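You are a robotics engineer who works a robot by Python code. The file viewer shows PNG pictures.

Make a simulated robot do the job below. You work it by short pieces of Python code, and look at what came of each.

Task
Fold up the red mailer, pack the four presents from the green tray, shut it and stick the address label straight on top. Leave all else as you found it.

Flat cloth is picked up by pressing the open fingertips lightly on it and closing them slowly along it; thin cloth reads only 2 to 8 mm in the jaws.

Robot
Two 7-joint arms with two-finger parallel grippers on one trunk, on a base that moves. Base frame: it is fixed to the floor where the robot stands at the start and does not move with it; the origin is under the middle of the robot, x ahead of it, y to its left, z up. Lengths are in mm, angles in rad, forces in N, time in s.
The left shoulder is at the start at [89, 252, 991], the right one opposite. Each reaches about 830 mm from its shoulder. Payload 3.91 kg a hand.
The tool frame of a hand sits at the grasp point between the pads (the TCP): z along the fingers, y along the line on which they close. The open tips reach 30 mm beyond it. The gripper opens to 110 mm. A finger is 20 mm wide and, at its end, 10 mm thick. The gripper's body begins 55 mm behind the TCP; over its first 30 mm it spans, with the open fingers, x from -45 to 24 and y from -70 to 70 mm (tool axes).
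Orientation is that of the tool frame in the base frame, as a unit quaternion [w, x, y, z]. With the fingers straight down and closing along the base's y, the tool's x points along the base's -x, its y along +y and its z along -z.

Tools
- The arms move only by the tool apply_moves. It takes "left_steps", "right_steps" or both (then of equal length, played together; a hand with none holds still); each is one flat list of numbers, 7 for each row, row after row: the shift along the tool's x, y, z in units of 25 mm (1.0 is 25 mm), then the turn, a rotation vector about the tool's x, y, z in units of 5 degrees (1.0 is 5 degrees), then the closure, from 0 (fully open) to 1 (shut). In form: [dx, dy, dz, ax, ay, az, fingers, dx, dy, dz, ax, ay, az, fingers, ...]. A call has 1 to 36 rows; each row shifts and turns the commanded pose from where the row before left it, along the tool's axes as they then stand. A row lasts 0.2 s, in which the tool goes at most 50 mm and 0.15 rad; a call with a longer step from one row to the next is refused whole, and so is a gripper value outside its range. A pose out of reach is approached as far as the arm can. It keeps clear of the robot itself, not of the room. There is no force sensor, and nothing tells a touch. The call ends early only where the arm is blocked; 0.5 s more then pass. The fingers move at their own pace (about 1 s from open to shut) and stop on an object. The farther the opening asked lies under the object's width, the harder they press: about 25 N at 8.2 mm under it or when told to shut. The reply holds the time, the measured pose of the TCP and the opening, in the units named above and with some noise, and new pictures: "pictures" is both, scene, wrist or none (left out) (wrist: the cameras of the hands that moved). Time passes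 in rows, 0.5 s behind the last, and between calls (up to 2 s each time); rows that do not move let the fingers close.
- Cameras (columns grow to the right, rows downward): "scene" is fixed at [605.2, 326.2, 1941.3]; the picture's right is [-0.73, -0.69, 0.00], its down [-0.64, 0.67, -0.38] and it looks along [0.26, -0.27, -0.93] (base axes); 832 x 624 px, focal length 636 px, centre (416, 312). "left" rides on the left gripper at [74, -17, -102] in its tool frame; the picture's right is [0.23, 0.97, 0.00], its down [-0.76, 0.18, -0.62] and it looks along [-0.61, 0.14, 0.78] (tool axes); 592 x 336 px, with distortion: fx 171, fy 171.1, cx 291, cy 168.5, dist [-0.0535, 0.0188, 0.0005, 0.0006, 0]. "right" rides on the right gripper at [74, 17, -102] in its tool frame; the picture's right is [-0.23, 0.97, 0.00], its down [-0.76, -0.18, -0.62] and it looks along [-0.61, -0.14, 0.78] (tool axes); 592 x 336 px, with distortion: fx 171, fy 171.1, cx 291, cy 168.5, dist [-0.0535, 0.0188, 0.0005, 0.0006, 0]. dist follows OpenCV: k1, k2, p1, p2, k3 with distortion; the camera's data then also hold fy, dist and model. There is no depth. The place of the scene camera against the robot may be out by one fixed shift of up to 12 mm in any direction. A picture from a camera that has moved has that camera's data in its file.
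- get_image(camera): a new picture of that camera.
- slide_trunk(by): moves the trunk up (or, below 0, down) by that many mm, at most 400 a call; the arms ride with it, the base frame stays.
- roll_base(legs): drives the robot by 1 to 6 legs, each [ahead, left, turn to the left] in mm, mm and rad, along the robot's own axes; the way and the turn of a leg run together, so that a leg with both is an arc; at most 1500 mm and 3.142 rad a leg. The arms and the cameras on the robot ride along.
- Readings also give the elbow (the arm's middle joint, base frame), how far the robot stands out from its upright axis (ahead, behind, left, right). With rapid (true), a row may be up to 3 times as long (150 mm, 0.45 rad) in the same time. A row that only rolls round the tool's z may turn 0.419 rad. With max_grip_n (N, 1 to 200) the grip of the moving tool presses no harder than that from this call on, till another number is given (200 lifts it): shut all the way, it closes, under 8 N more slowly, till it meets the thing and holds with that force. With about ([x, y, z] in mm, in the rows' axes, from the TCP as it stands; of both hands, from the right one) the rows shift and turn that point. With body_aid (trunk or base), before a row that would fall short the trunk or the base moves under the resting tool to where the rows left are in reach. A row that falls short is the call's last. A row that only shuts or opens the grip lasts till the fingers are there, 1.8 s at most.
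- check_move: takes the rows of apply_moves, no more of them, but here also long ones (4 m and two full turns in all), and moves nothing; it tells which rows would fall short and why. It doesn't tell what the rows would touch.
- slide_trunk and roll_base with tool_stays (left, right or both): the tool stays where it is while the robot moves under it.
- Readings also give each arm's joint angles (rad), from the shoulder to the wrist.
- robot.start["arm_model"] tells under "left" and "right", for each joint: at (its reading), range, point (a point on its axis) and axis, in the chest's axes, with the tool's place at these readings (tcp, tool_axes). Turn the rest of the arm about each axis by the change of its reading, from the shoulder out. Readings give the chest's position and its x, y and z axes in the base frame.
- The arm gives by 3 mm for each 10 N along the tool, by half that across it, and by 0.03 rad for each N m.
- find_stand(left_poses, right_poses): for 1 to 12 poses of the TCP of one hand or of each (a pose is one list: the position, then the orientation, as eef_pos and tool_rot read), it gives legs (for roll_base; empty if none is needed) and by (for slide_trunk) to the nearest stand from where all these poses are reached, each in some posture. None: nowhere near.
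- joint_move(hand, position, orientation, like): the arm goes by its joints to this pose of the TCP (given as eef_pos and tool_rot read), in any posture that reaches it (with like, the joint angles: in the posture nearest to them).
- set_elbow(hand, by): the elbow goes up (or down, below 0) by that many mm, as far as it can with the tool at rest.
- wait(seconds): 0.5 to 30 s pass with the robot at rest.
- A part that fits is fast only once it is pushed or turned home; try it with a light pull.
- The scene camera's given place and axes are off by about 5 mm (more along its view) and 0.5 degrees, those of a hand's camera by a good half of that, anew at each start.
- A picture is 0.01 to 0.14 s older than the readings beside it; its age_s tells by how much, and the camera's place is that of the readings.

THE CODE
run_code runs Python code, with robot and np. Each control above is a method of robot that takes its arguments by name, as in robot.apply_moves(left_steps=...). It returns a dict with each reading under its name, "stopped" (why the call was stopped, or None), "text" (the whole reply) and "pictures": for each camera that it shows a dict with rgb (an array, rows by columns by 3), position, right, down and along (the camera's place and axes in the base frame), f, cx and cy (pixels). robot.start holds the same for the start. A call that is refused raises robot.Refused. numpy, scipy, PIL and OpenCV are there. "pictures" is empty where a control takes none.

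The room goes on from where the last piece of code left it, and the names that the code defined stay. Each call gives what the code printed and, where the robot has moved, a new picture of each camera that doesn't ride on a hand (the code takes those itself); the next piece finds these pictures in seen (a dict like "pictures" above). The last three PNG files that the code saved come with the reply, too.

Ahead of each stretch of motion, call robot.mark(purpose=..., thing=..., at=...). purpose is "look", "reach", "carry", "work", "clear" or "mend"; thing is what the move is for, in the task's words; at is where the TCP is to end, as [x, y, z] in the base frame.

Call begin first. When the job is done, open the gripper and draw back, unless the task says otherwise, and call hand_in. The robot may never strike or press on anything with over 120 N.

Request:
begin()

```text
The code runs in /workdir/runs/start0.
clock: 0.0
left_eef_pos: [422.3, 93.4, 1158.6]
left_tool_rot: [0.0, 0.0, 1.0, 0.0]
left_opening: 110.3
left_joint angles: [2.904, 0.38, -1.391, 1.48, -0.901, 2.011, -1.827]
left_elbow: [330.6, 347.6, 1201.6]
right_eef_pos: [412.5, -280.6, 1127.2]
right_tool_rot: [0.0, 0.0, 1.0, 0.001]
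right_opening: 109.9
right_joint angles: [0.4, 2.416, 0.784, 1.738, 2.461, -1.74, 0.695]
right_elbow: [170.5, -454.7, 1241.0]
trunk travel left (down, up): [-250.0, 264.0]
robot x, y, heading: [-1.1, 1.6, -0.001]
stands out: [467.0, 321.0, 420.0, 538.0]
chest position: [74.1, 0.7, 1002.9]
chest axes: [[0.8068, 0.0, -0.5908], [0.0, 1.0, 0.0], [0.5908, 0.0, 0.8068]]
at 0 s; pictures: scene
```

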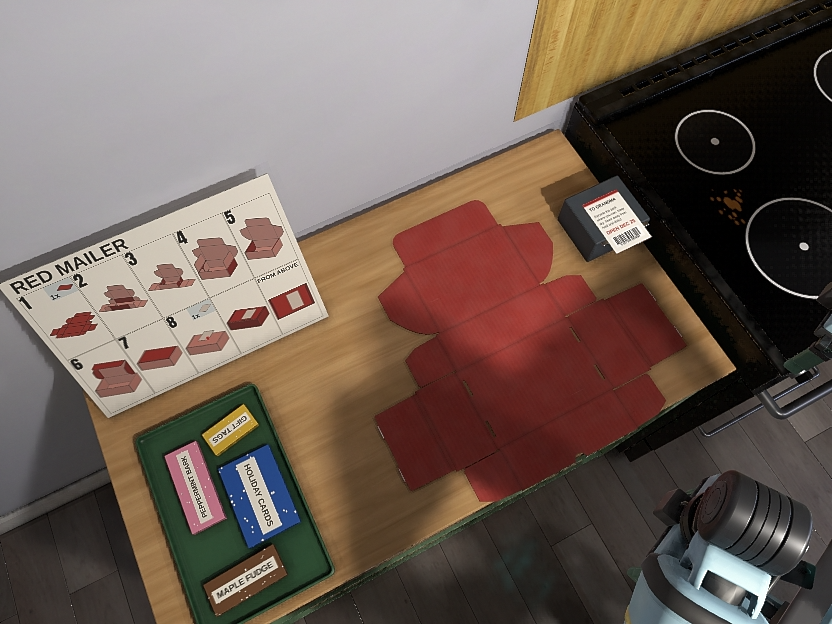

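```python
from PIL import Image
import cv2, json
s=robot.start
print(s.keys())
for k,v in s.items():
    if k not in('pictures','text'): print(k,v)
sc=s['pictures']['scene']
print({k:v for k,v in sc.items() if k!='rgb'})
def save(name,img,box=None,z=1):
    im=Image.fromarray(img)
    if box: im=im.crop(box)
    if z!=1: im=im.resize((int(im.width*z),int(im.height*z)),Image.BICUBIC)
    im.save(name)
save('a.png',sc['rgb'],(0,160,340,430),4)
L=robot.get_image(camera='left');R=robot.get_image(camera='right')
print(L.keys())
save('b.png',L['pictures']['left']['rgb'],z=2)
save('c.png',R['pictures']['right']['rgb'],z=2)
```

```text
dict_keys(['stopped', 'text', 'clock', 'left_eef_pos', 'left_tool_rot', 'left_opening', 'left_joint angles', 'left_elbow', 'right_eef_pos', 'right_tool_rot', 'right_opening', 'right_joint angles', 'right_elbow', 'trunk travel left (down, up)', 'robot x, y, heading', 'stands out', 'chest position', 'chest axes', 'pictures', 'arm_model'])
stopped None
clock 0.0
left_eef_pos [422.3, 93.4, 1158.6]
left_tool_rot [0.0, 0.0, 1.0, 0.0]
left_opening 110.3
left_joint angles [2.904, 0.38, -1.391, 1.48, -0.901, 2.011, -1.827]
left_elbow [330.6, 347.6, 1201.6]
right_eef_pos [412.5, -280.6, 1127.2]
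right_tool_rot [0.0, 0.0, 1.0, 0.001]
right_opening 109.9
right_joint angles [0.4, 2.416, 0.784, 1.738, 2.461, -1.74, 0.695]
right_elbow [170.5, -454.7, 1241.0]
trunk travel left (down, up) [-250.0, 264.0]
robot x, y, heading [-1.1, 1.6, -0.001]
stands out [467.0, 321.0, 420.0, 538.0]
chest position [74.1, 0.7, 1002.9]
chest axes [[0.8068, 0.0, -0.5908], [0.0, 1.0, 0.0], [0.5908, 0.0, 0.8068]]
arm_model {'left': {'at': [2.90353, 0.38101, -1.39173, 1.47934, -0.90129, 2.00992, -1.82719], 'range': [[-1.15192, 2.96706], [-0.40143, 2.56563], [-2.56563, 2.56563], [0.03491, 2.51327], [-2.86234, 2.86234], [-2.00713, 2.00713], [-3.00197, 3.00197]], 'point': [[20.0, 182.0, 0.0], [20.0, 252.0, 0.0], [41.9, 289.1, 90.1], [90.3, 348.3, 312.1], [90.5, 275.9, 385.0], [76.7, 92.9, 484.9], [109.2, 92.9, 440.6]], 'axis': [[0.0, -1.0, 0.0], [-0.9718, 0.0, 0.2359], [-0.219, -0.3718, -0.9021], [0.9719, -0.1653, -0.1678], [0.0664, 0.8757, -0.4783], [0.7803, 0.2532, 0.5719], [-0.5911, -0.0001, 0.8066]], 'slides': [False, False, False, False, False, False, False], 'tcp': [189.0, 93.0, 331.7], 'tool_axes': [[-0.8066, 0.0004, -0.5911], [0.0003, 1.0, 0.0003], [0.5911, 0.0001, -0.8066]]}, 'right': {'at': [0.40003, 2.41554, 0.78453, 1.73765, 2.46109, -1.74009, 0.69499], 'range': [[-1.15192, 2.96706], [-0.40143, 2.56563], [-2.56563, 2.56563], [0.03491, 2.51327], [-2.86234, 2.86234], [-2.00713, 2.00713], [-3.00197, 3.00197]], 'point': [[20.0, -182.0, 0.0], [20.0, -252.0, 0.0], [-9.1, -318.3, 68.8], [-62.9, -457.1, 250.4], [-18.9, -412.1, 331.7], [87.8, -280.2, 453.6], [120.4, -280.2, 409.2]], 'axis': [[0.0, -1.0, 0.0], [-0.921, 0.0, -0.3895], [-0.2913, -0.6639, 0.6887], [-0.8337, 0.5292, 0.1576], [0.511, 0.6312, 0.5835], [0.5163, -0.7681, 0.3787], [0.5913, -0.0002, -0.8064]], 'slides': [False, False,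 False, False, False, False, False], 'tcp': [200.2, -280.3, 300.4], 'tool_axes': [[-0.8064, 0.0001, -0.5913], [0.0002, 1.0, -0.0001], [0.5913, -0.0002, -0.8064]]}}
{'position': array([ 605.2,  326.2, 1941.3]), 'right': array([-0.7272, -0.6864,  0.    ]), 'down': array([-0.636 ,  0.6738, -0.3762]), 'along': array([ 0.2582, -0.2736, -0.9265]), 'f': 635.8, 'cx': 416.0, 'cy': 312.0, 'age_s': 0.045}
dict_keys(['stopped', 'text', 'taken', 'pictures'])
at 0 s; pictures: a.png, b.png, c.png
```

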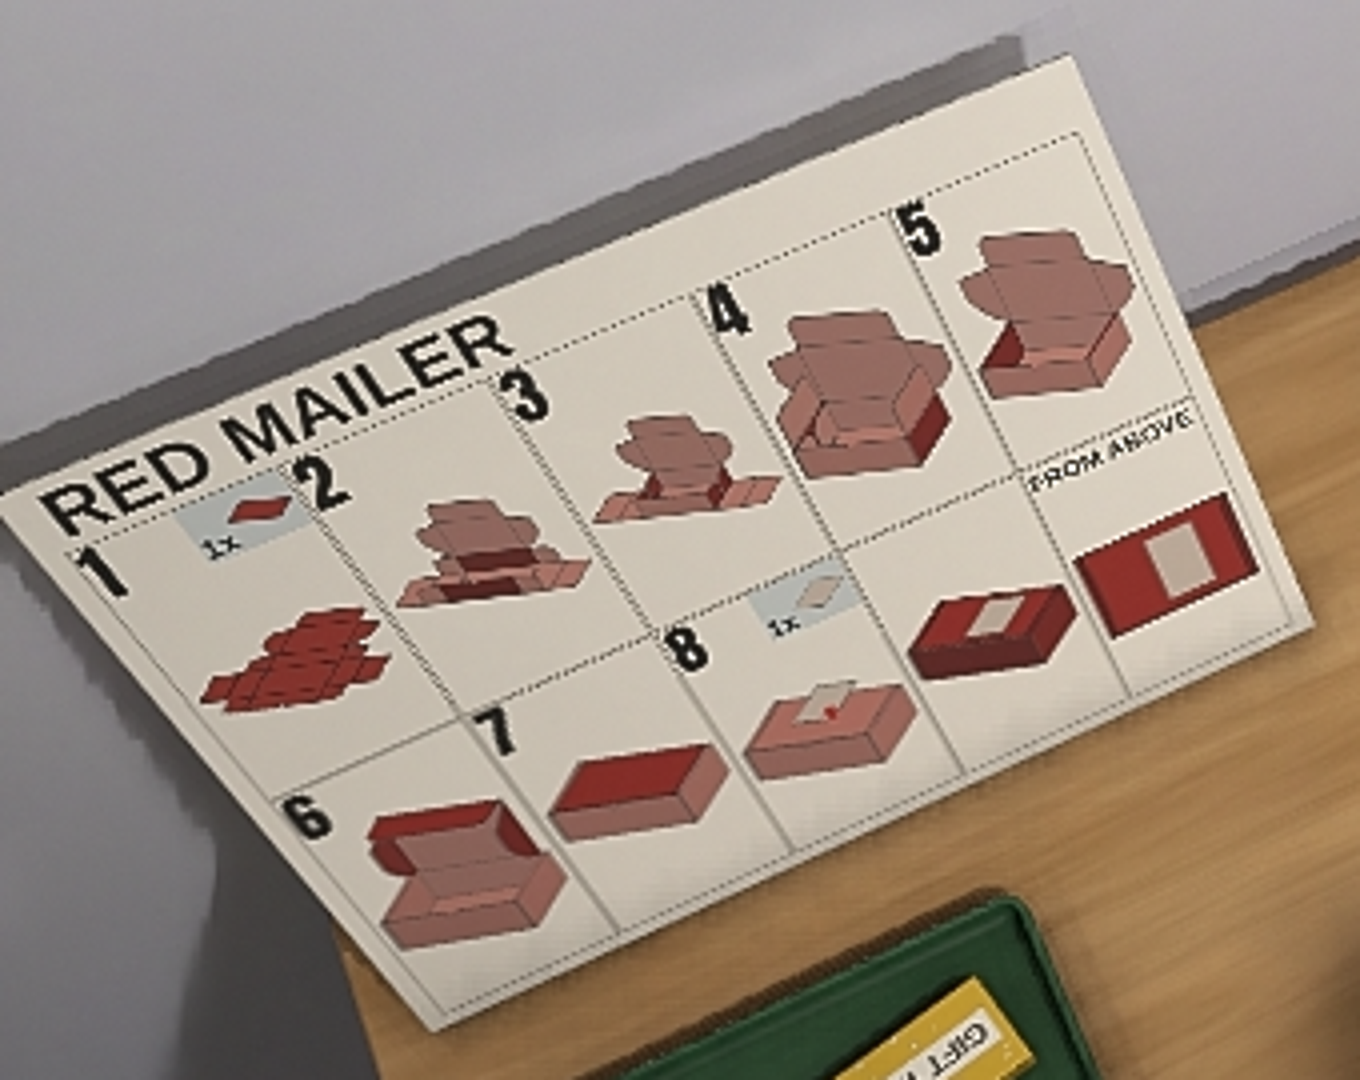

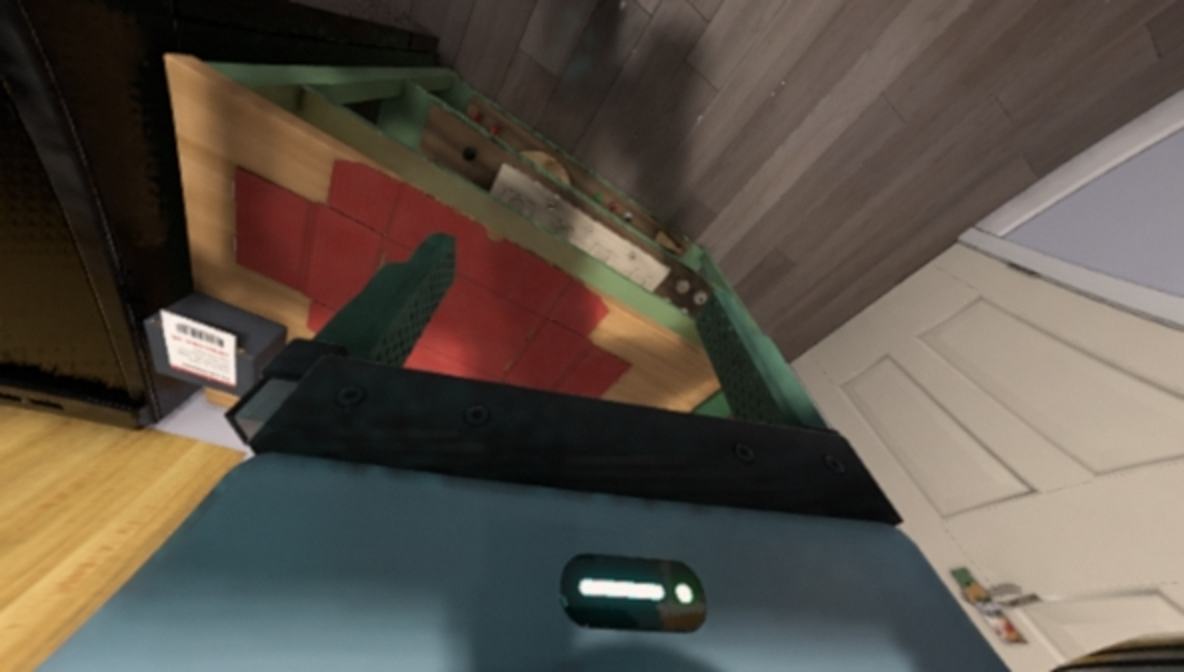

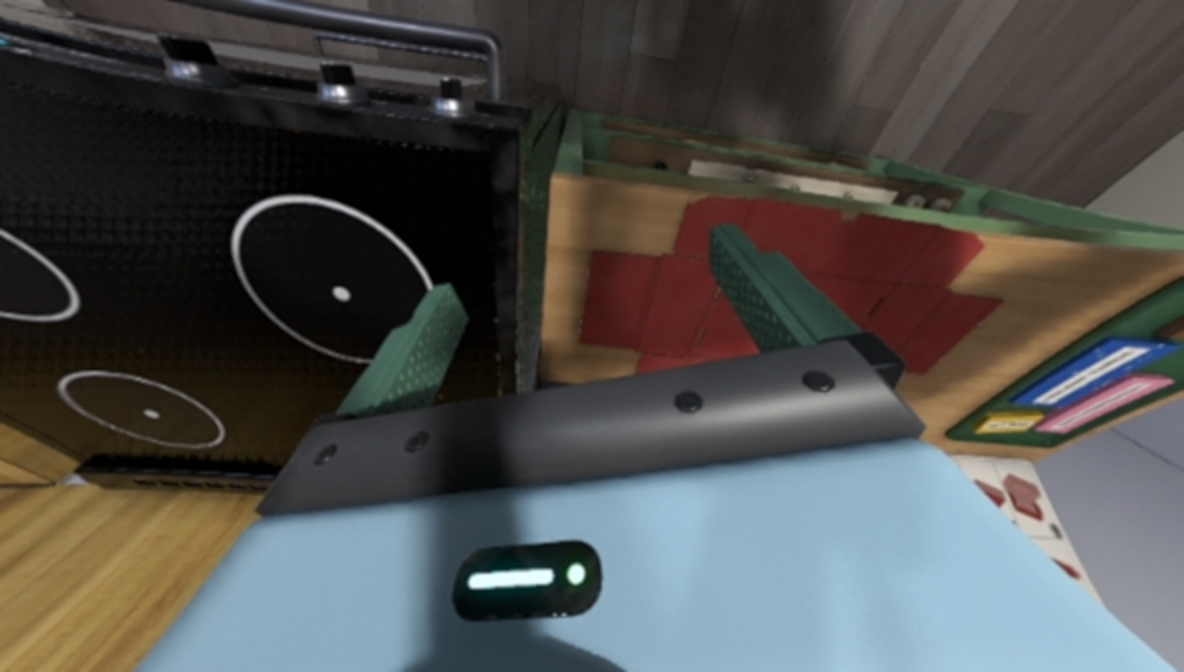

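```python
def avg(cam,n=6):
    ps=[robot.get_image(camera=cam)['pictures'][cam] for i in range(n)]
    p=dict(ps[0]); p['rgb']=np.mean([q['rgb'] for q in ps],0).astype(np.uint8); return p
S0=avg('scene');L0=avg('left');R0=avg('right')
print({k:v for k,v in L0.items() if k!='rgb'})
save('a.png',np.clip(S0['rgb']*1.5,0,255).astype(np.uint8),(360,160,740,520),4)
save('b.png',S0['rgb'],(110,360,360,624),4)
save('c.png',S0['rgb'],(530,160,680,280),8)
```

```text
{'position': array([ 347.7,   75.9, 1261.6]), 'right': array([-2.289e-01,  9.734e-01, -7.000e-04]), 'down': array([0.7613, 0.1795, 0.623 ]), 'along': array([ 0.6066,  0.142 , -0.7822]), 'f': 171.0, 'cx': 291.0, 'cy': 168.5, 'fy': 171.1, 'dist': array([-0.0535,  0.0188,  0.0005,  0.0006,  0.    ]), 'model': 'radial', 'age_s': 0.051}
at 0 s; pictures: a.png, b.png, c.png
```

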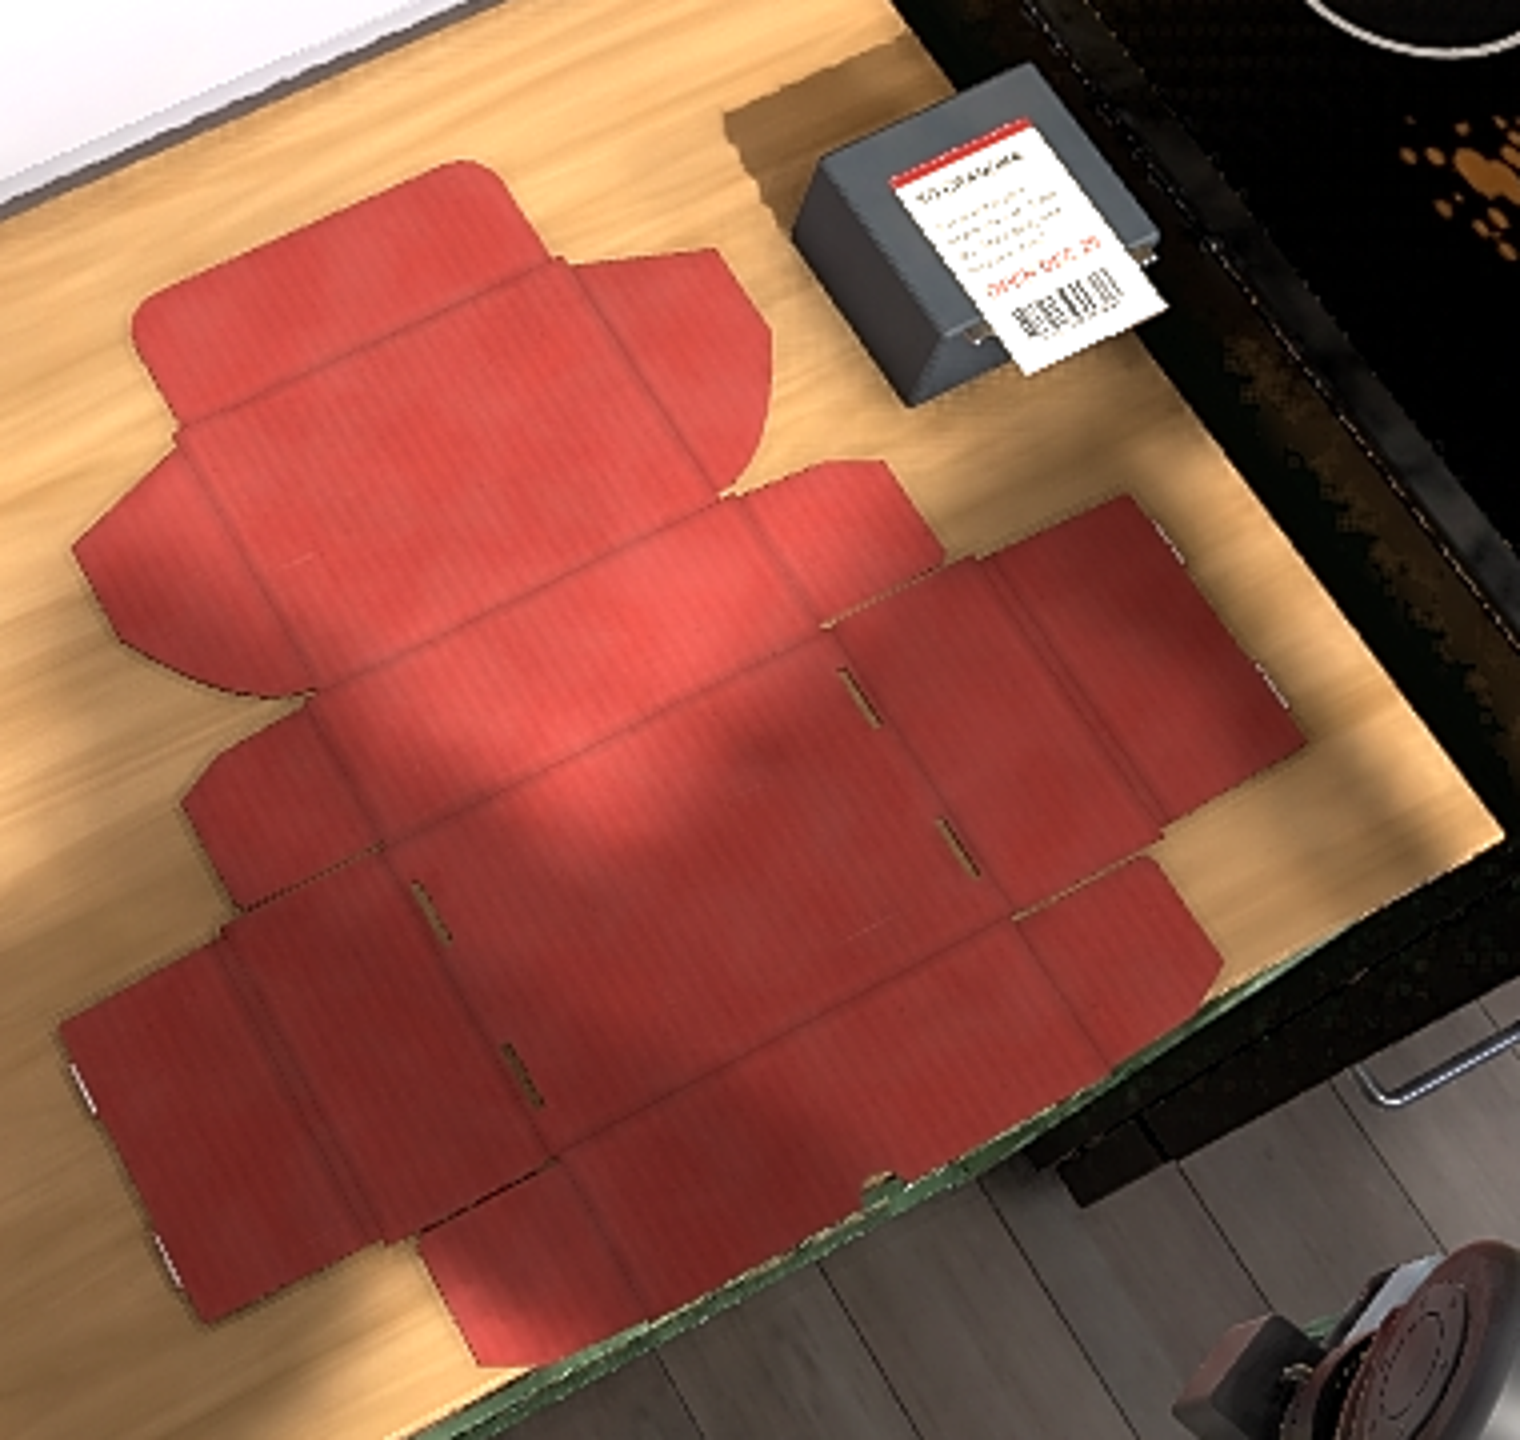

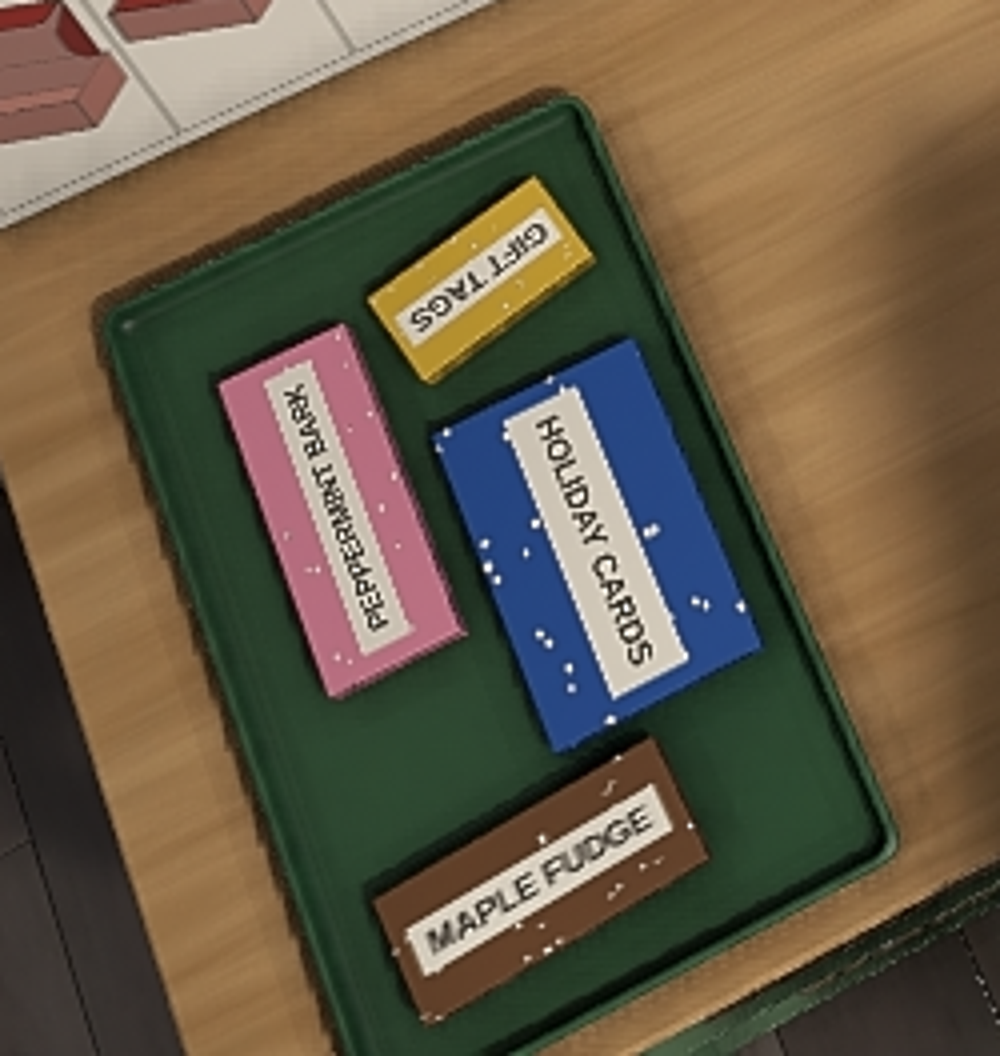

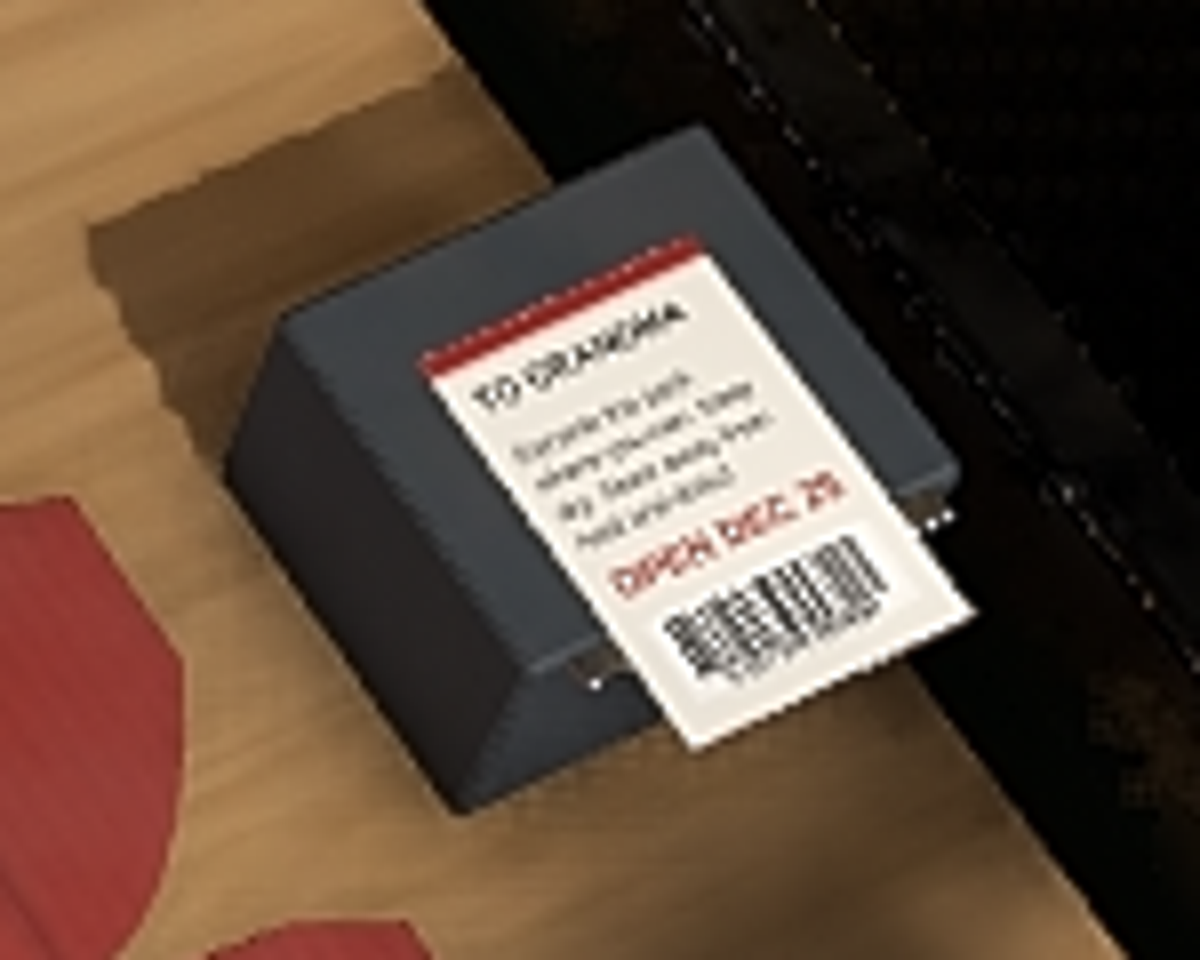

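```python
from scipy.spatial.transform import Rotation as Rot
from scipy.optimize import least_squares
np.set_printoptions(precision=1,suppress=True,linewidth=160)
def camR(c):
    M=np.array([c['right'],c['down'],c['along']]).T
    U,_,V=np.linalg.svd(M); return U@V
def ray(c,u,v):
    if 'dist' in c:
        K=np.array([[c['f'],0,c['cx']],[0,c['fy'],c['cy']],[0,0,1.]])
        x,y=cv2.undistortPointsIter(np.array([[[u,v]]],float),K,np.array(c['dist'],float),None,None,(3,100,1e-10))[0,0] if hasattr(cv2,'undistortPointsIter') else cv2.undistortPoints(np.array([[[u,v]]],float),K,np.array(c['dist'],float))[0,0]
    else: x,y=(u-c['cx'])/c['f'],(v-c['cy'])/c['f']
    d=camR(c)@np.array([x,y,1]); return np.array(c['position'],float),d/np.linalg.norm(d)
def proj(c,P):
    P=np.atleast_2d(np.array(P,float)); q=(P-c['position'])@camR(c)
    x=q[:,0]/q[:,2];y=q[:,1]/q[:,2]
    if 'dist' in c:
        k1,k2,p1,p2,k3=c['dist'];r2=x*x+y*y;f=1+k1*r2+k2*r2*r2+k3*r2**3
        x,y=x*f+2*p1*x*y+p2*(r2+2*x*x),y*f+p1*(r2+2*y*y)+2*p2*x*y
        return np.c_[x*c['f']+c['cx'],y*c['fy']+c['cy']]
    return np.c_[x*c['f']+c['cx'],y*c['f']+c['cy']]
def onz(c,u,v,z):
    o,d=ray(c,u,v); return o+d*(z-o[2])/d[2]
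def tri(obs):
    A=np.zeros((3,3));b=np.zeros(3);rs=[ray(*o) for o in obs]
    for o,d in rs:
        M=np.eye(3)-np.outer(d,d);A+=M;b+=M@o
    P=np.linalg.solve(A,b)
    return P,np.array([np.linalg.norm(np.cross(P-o,d)) for o,d in rs])
def a(u,v): return (S0,360+u/4,160+v/4)
print(tri([a(1505,835),(L0,83,27.5),(R0,276,87.5)]))
print(tri([a(1306,742),(L0,118,83.5),(R0,296,125.5)]))
print(tri([a(1130,492),(L0,117.5,131),(R0,290,171)]))
print(tri([a(210,1323),(L0,315,183),(R0,501,150)]))
print(tri([a(478,1364),(L0,304,155),(R0,491,123)]))
save('a.png',np.clip(L0['rgb']*1.5,0,255).astype(np.uint8),(60,10,380,230),5)
save('b.png',np.clip(R0['rgb']*1.5,0,255).astype(np.uint8),(260,70,592,270),5)
```

```text
(array([ 420.2, -311.4,  848.6]), array([2.8, 5.6, 3.3]))
(array([ 510.9, -287.2,  851. ]), array([4.1, 5.1, 3.2]))
(array([ 641.2, -332.9,  853.5]), array([3.2, 3.7, 3. ]))
(array([698.3, 238.6, 854. ]), array([6. , 4.9, 4.4]))
(array([605.8, 175.1, 850.7]), array([4.7, 2.9, 3.2]))
at 0 s; pictures: a.png, b.png
```

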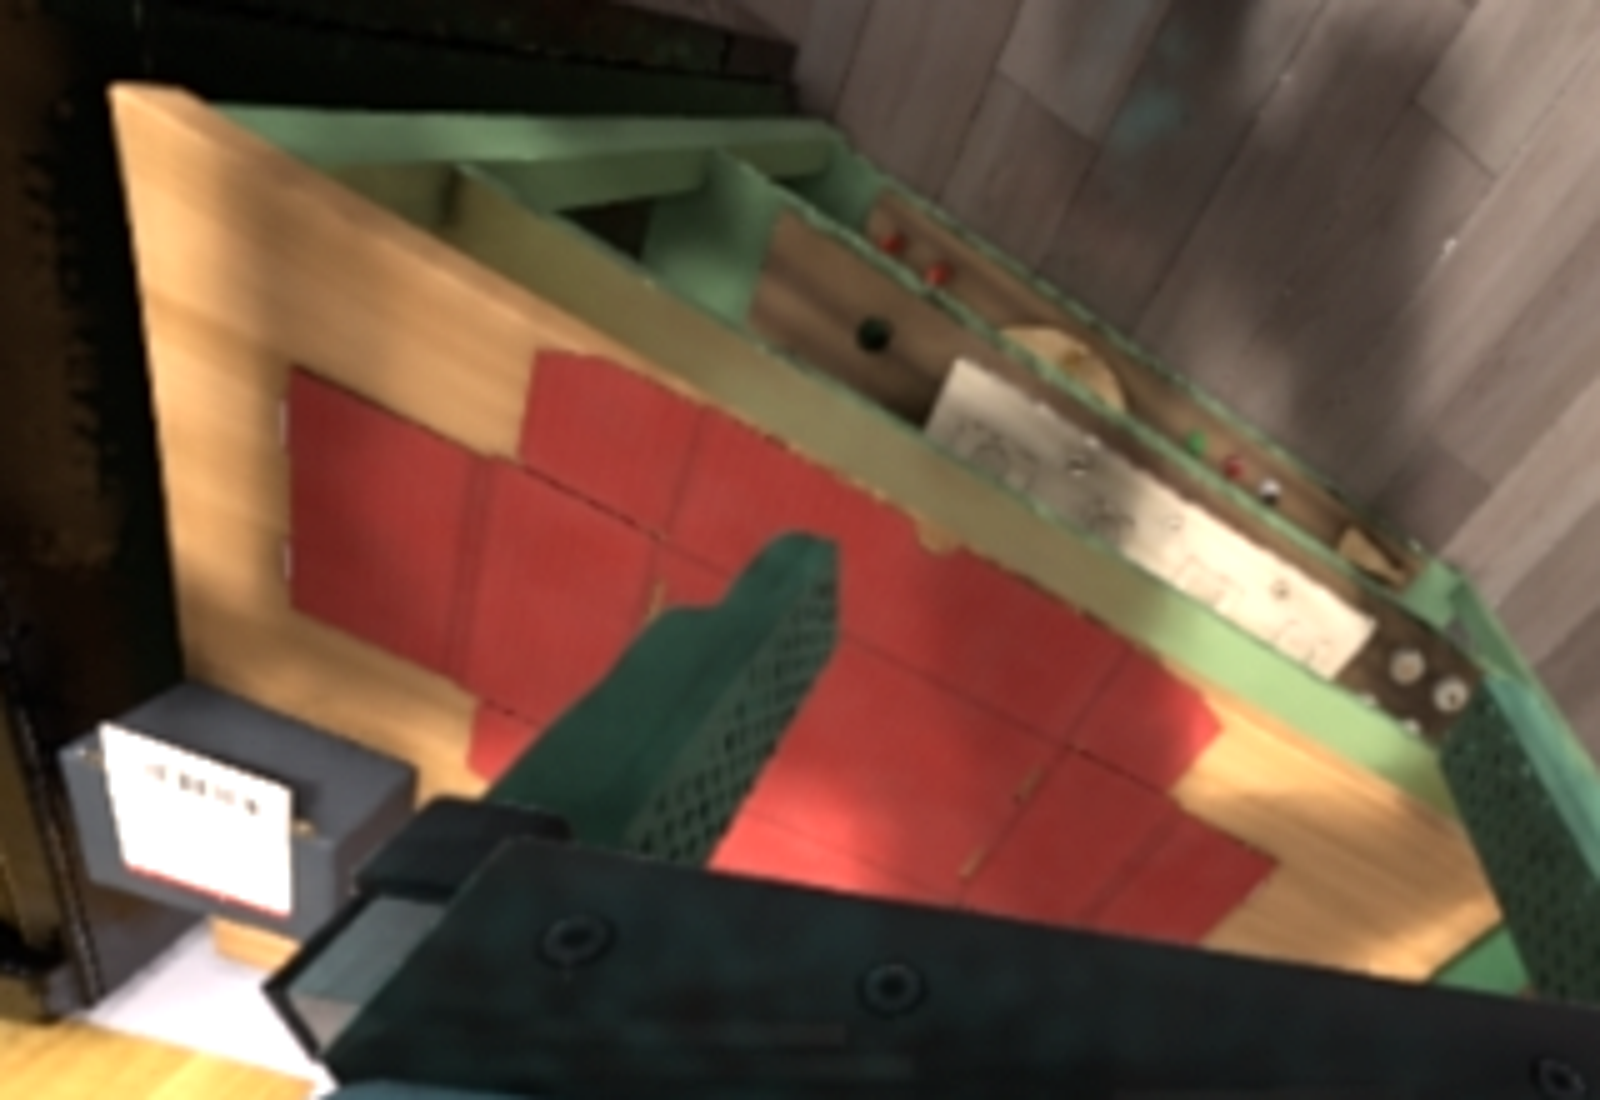

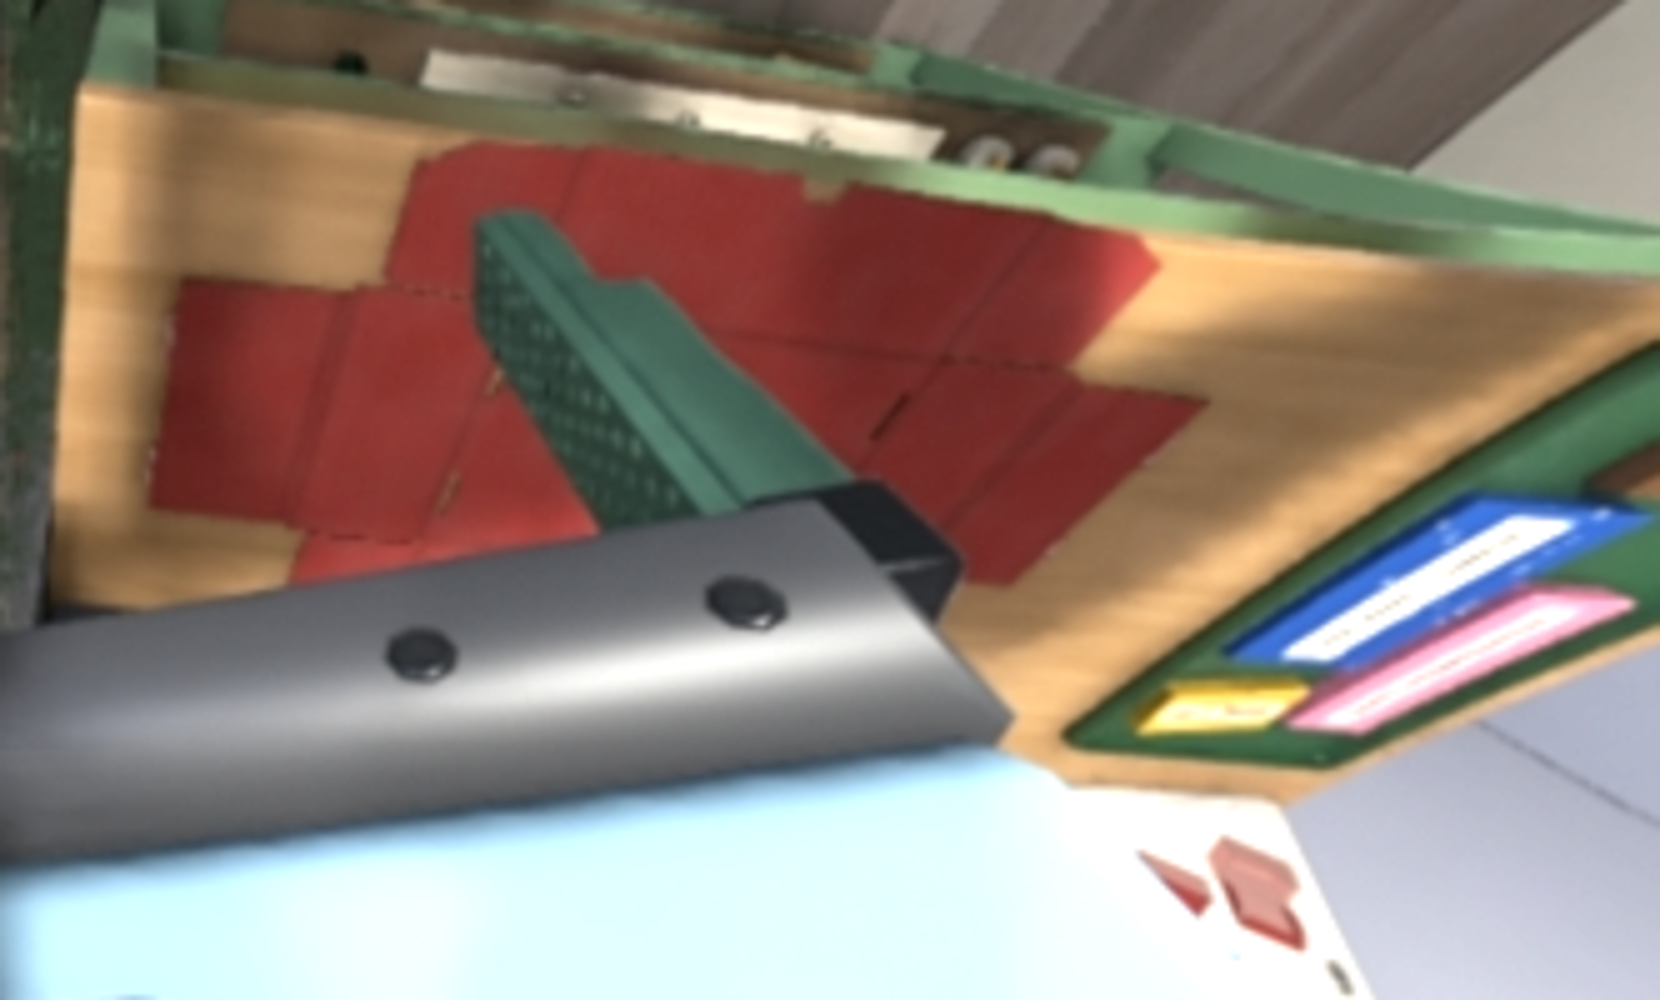

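```python
ZT=850.
A=onz(*a(545,1160),852);B=onz(*a(1020,917),852);C=onz(*a(832,630),852);D=onz(*a(380,845),852)
print(A,B,C,D)
O=(A+B+C+D)/4
ex=(D-A+C-B);ex/=np.linalg.norm(ex);ey=(A-B+D-C);ey/=np.linalg.norm(ey)
print(O,np.degrees(np.arctan2(ex[1],ex[0])),np.degrees(np.arctan2(ey[1],ey[0]))-90)
th=np.arctan2(ey[1],ey[0])-np.pi/2
def ortho(c,name,z,xr,yr,sc=2,O=None,th=0,grid=50,gain=1.4,rgb=None):
    # picture: up = +X(box), left = +Y(box)
    X=np.arange(xr[1],xr[0],-1/sc);Y=np.arange(yr[1],yr[0],-1/sc)
    XX,YY=np.meshgrid(X,Y,indexing='ij')
    P=np.c_[O[0]+XX.ravel()*np.cos(th)-YY.ravel()*np.sin(th),O[1]+XX.ravel()*np.sin(th)+YY.ravel()*np.cos(th),np.full(XX.size,z)]
    uv=proj(c,P).astype(np.float32)-0.5
    im=cv2.remap(c['rgb'],uv[:,0].reshape(XX.shape),uv[:,1].reshape(XX.shape),cv2.INTER_CUBIC)
    im=np.clip(im*gain,0,255).astype(np.uint8)
    if grid:
      for x in range(int(np.ceil(xr[0]/grid))*grid,int(xr[1]),grid):
        r=int((xr[1]-x)*sc);cv2.putText(im,str(x),(2,r),0,.45,(0,255,255),1)
        for y in range(int(np.ceil(yr[0]/grid))*grid,int(yr[1]),grid):
            cc=int((yr[1]-y)*sc);cv2.drawMarker(im,(cc,r),(0,255,255),0,7,1)
      for y in range(int(np.ceil(yr[0]/grid))*grid,int(yr[1]),grid):
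        cv2.putText(im,str(y),(int((yr[1]-y)*sc)-10,14),0,.45,(0,255,255),1)
    Image.fromarray(im).save(name); return im
ortho(S0,'a.png',852,(-180,440),(-360,300),2.3,O,th);
ortho(S0,'b.png',852,(-300,600),(-500,800),1.2,O,th,100);
```

```text
[635.9  95.  852. ] [ 552.9 -129.3  852. ] [ 697.6 -179.8  852. ] [780.   39.7 852. ]
[666.6 -43.6 852. ] -20.10453118386028 -20.441967327346575
at 0 s; pictures: a.png, b.png
```

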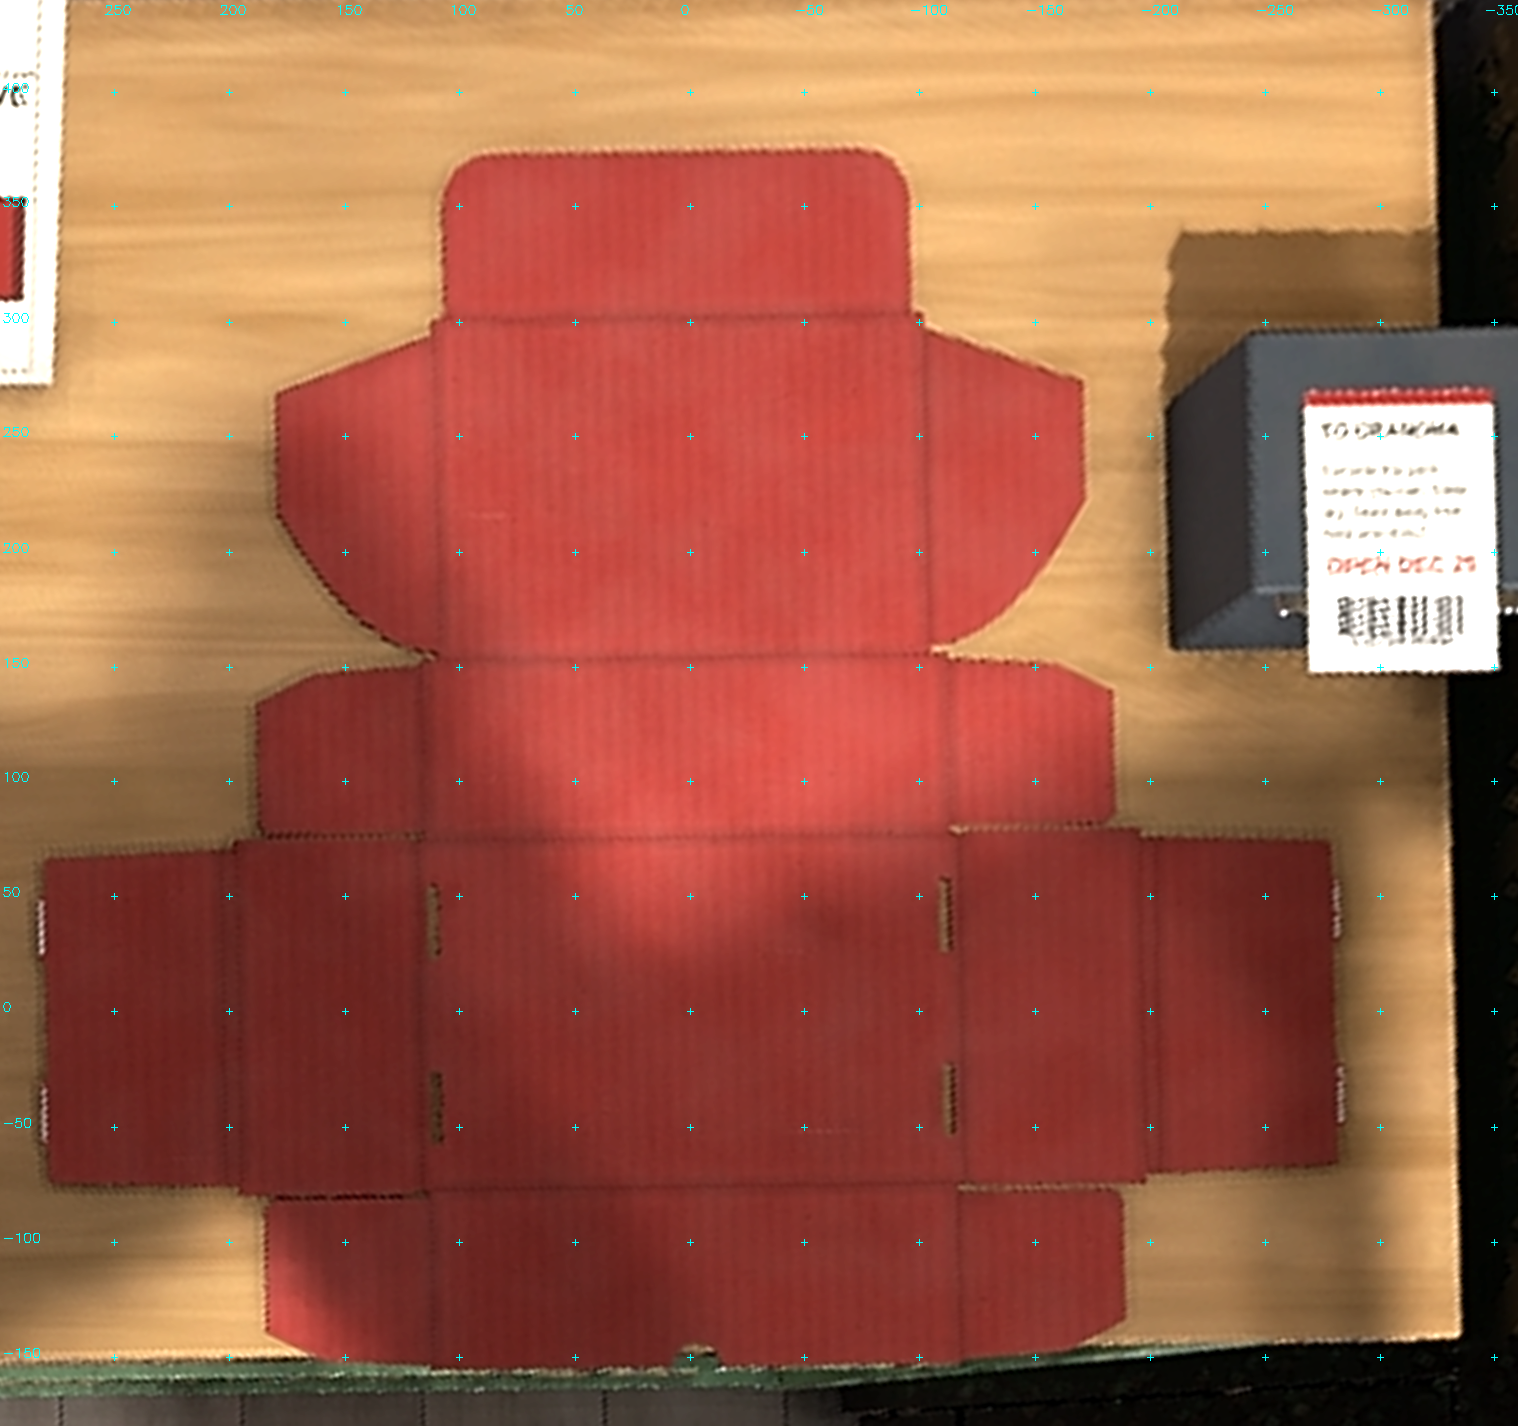

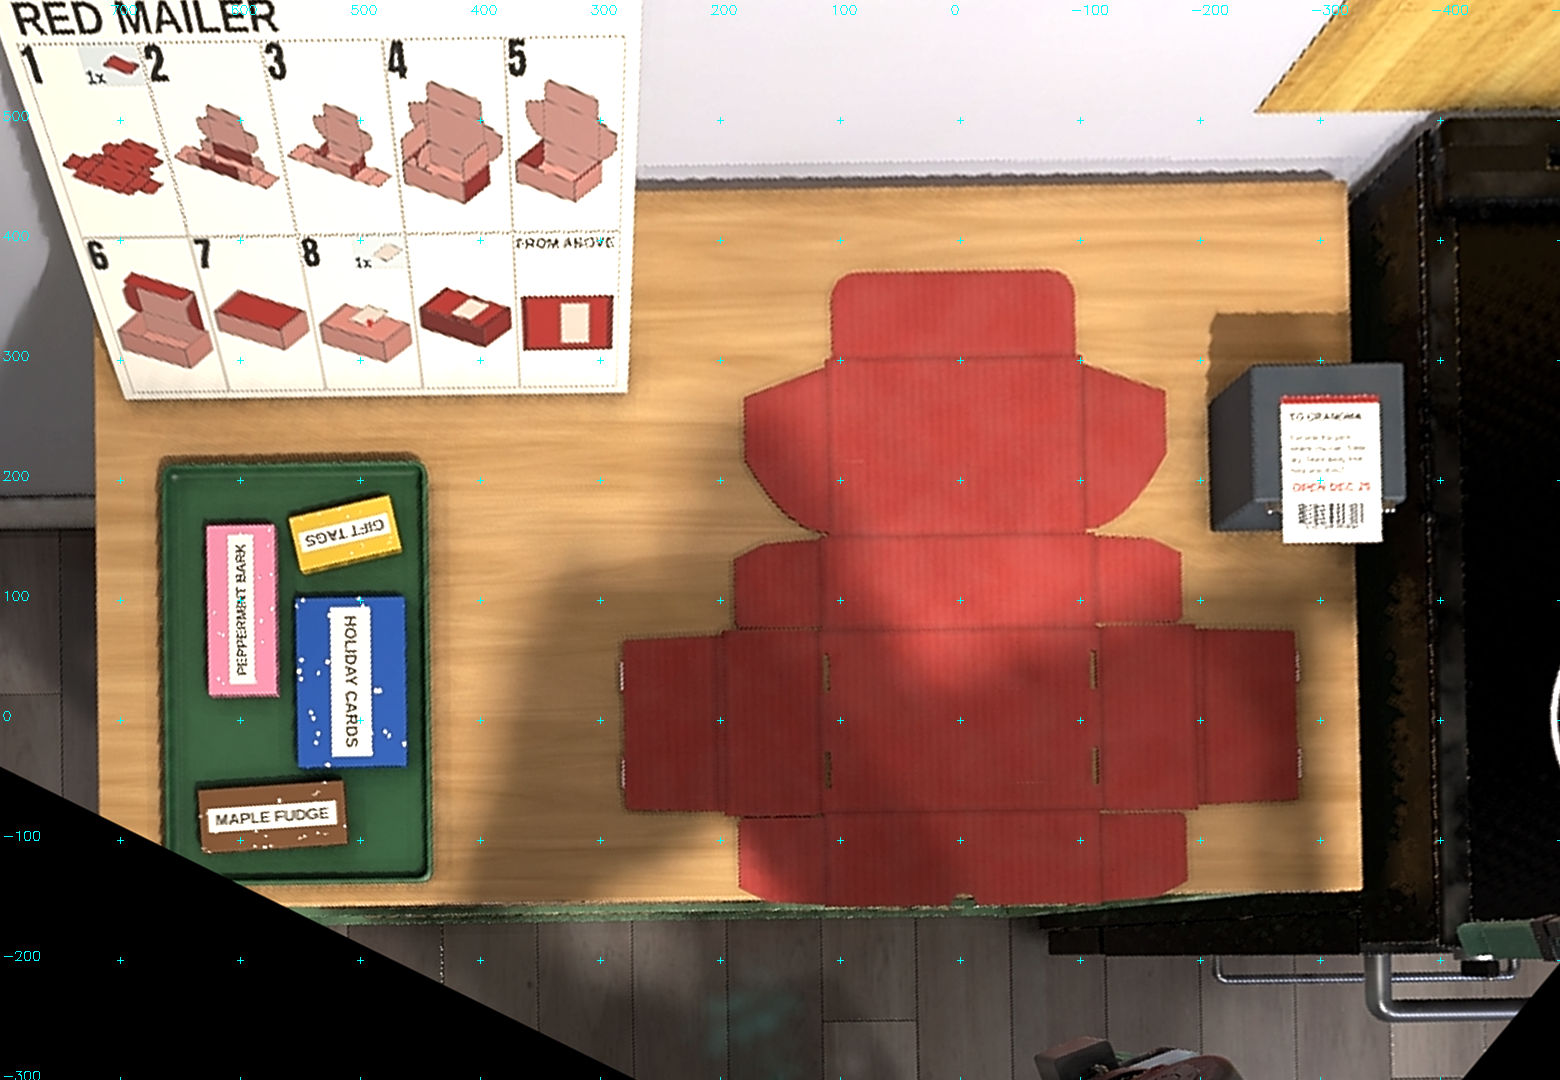

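```python
th=np.radians(-19.65)
S0=avg('scene',12)
ortho(S0,'a.png',852,(-170,170),(-310,0),4.5,O,th,grid=20,gain=1.8);
ortho(S0,'b.png',852,(-170,170),(0,310),4.5,O,th,grid=20,gain=1.8);
src=np.float32([[0,283],[268,174],[328,316],[109,418]]);dst=np.float32([[0,0],[1600,0],[1600,1000],[0,1000]])
Image.fromarray(cv2.warpPerspective(S0['rgb'],cv2.getPerspectiveTransform(src,dst),(1600,1000),flags=cv2.INTER_LANCZOS4)).save('c.png')
```

```text
at 0 s; pictures: a.png, b.png, c.png
```

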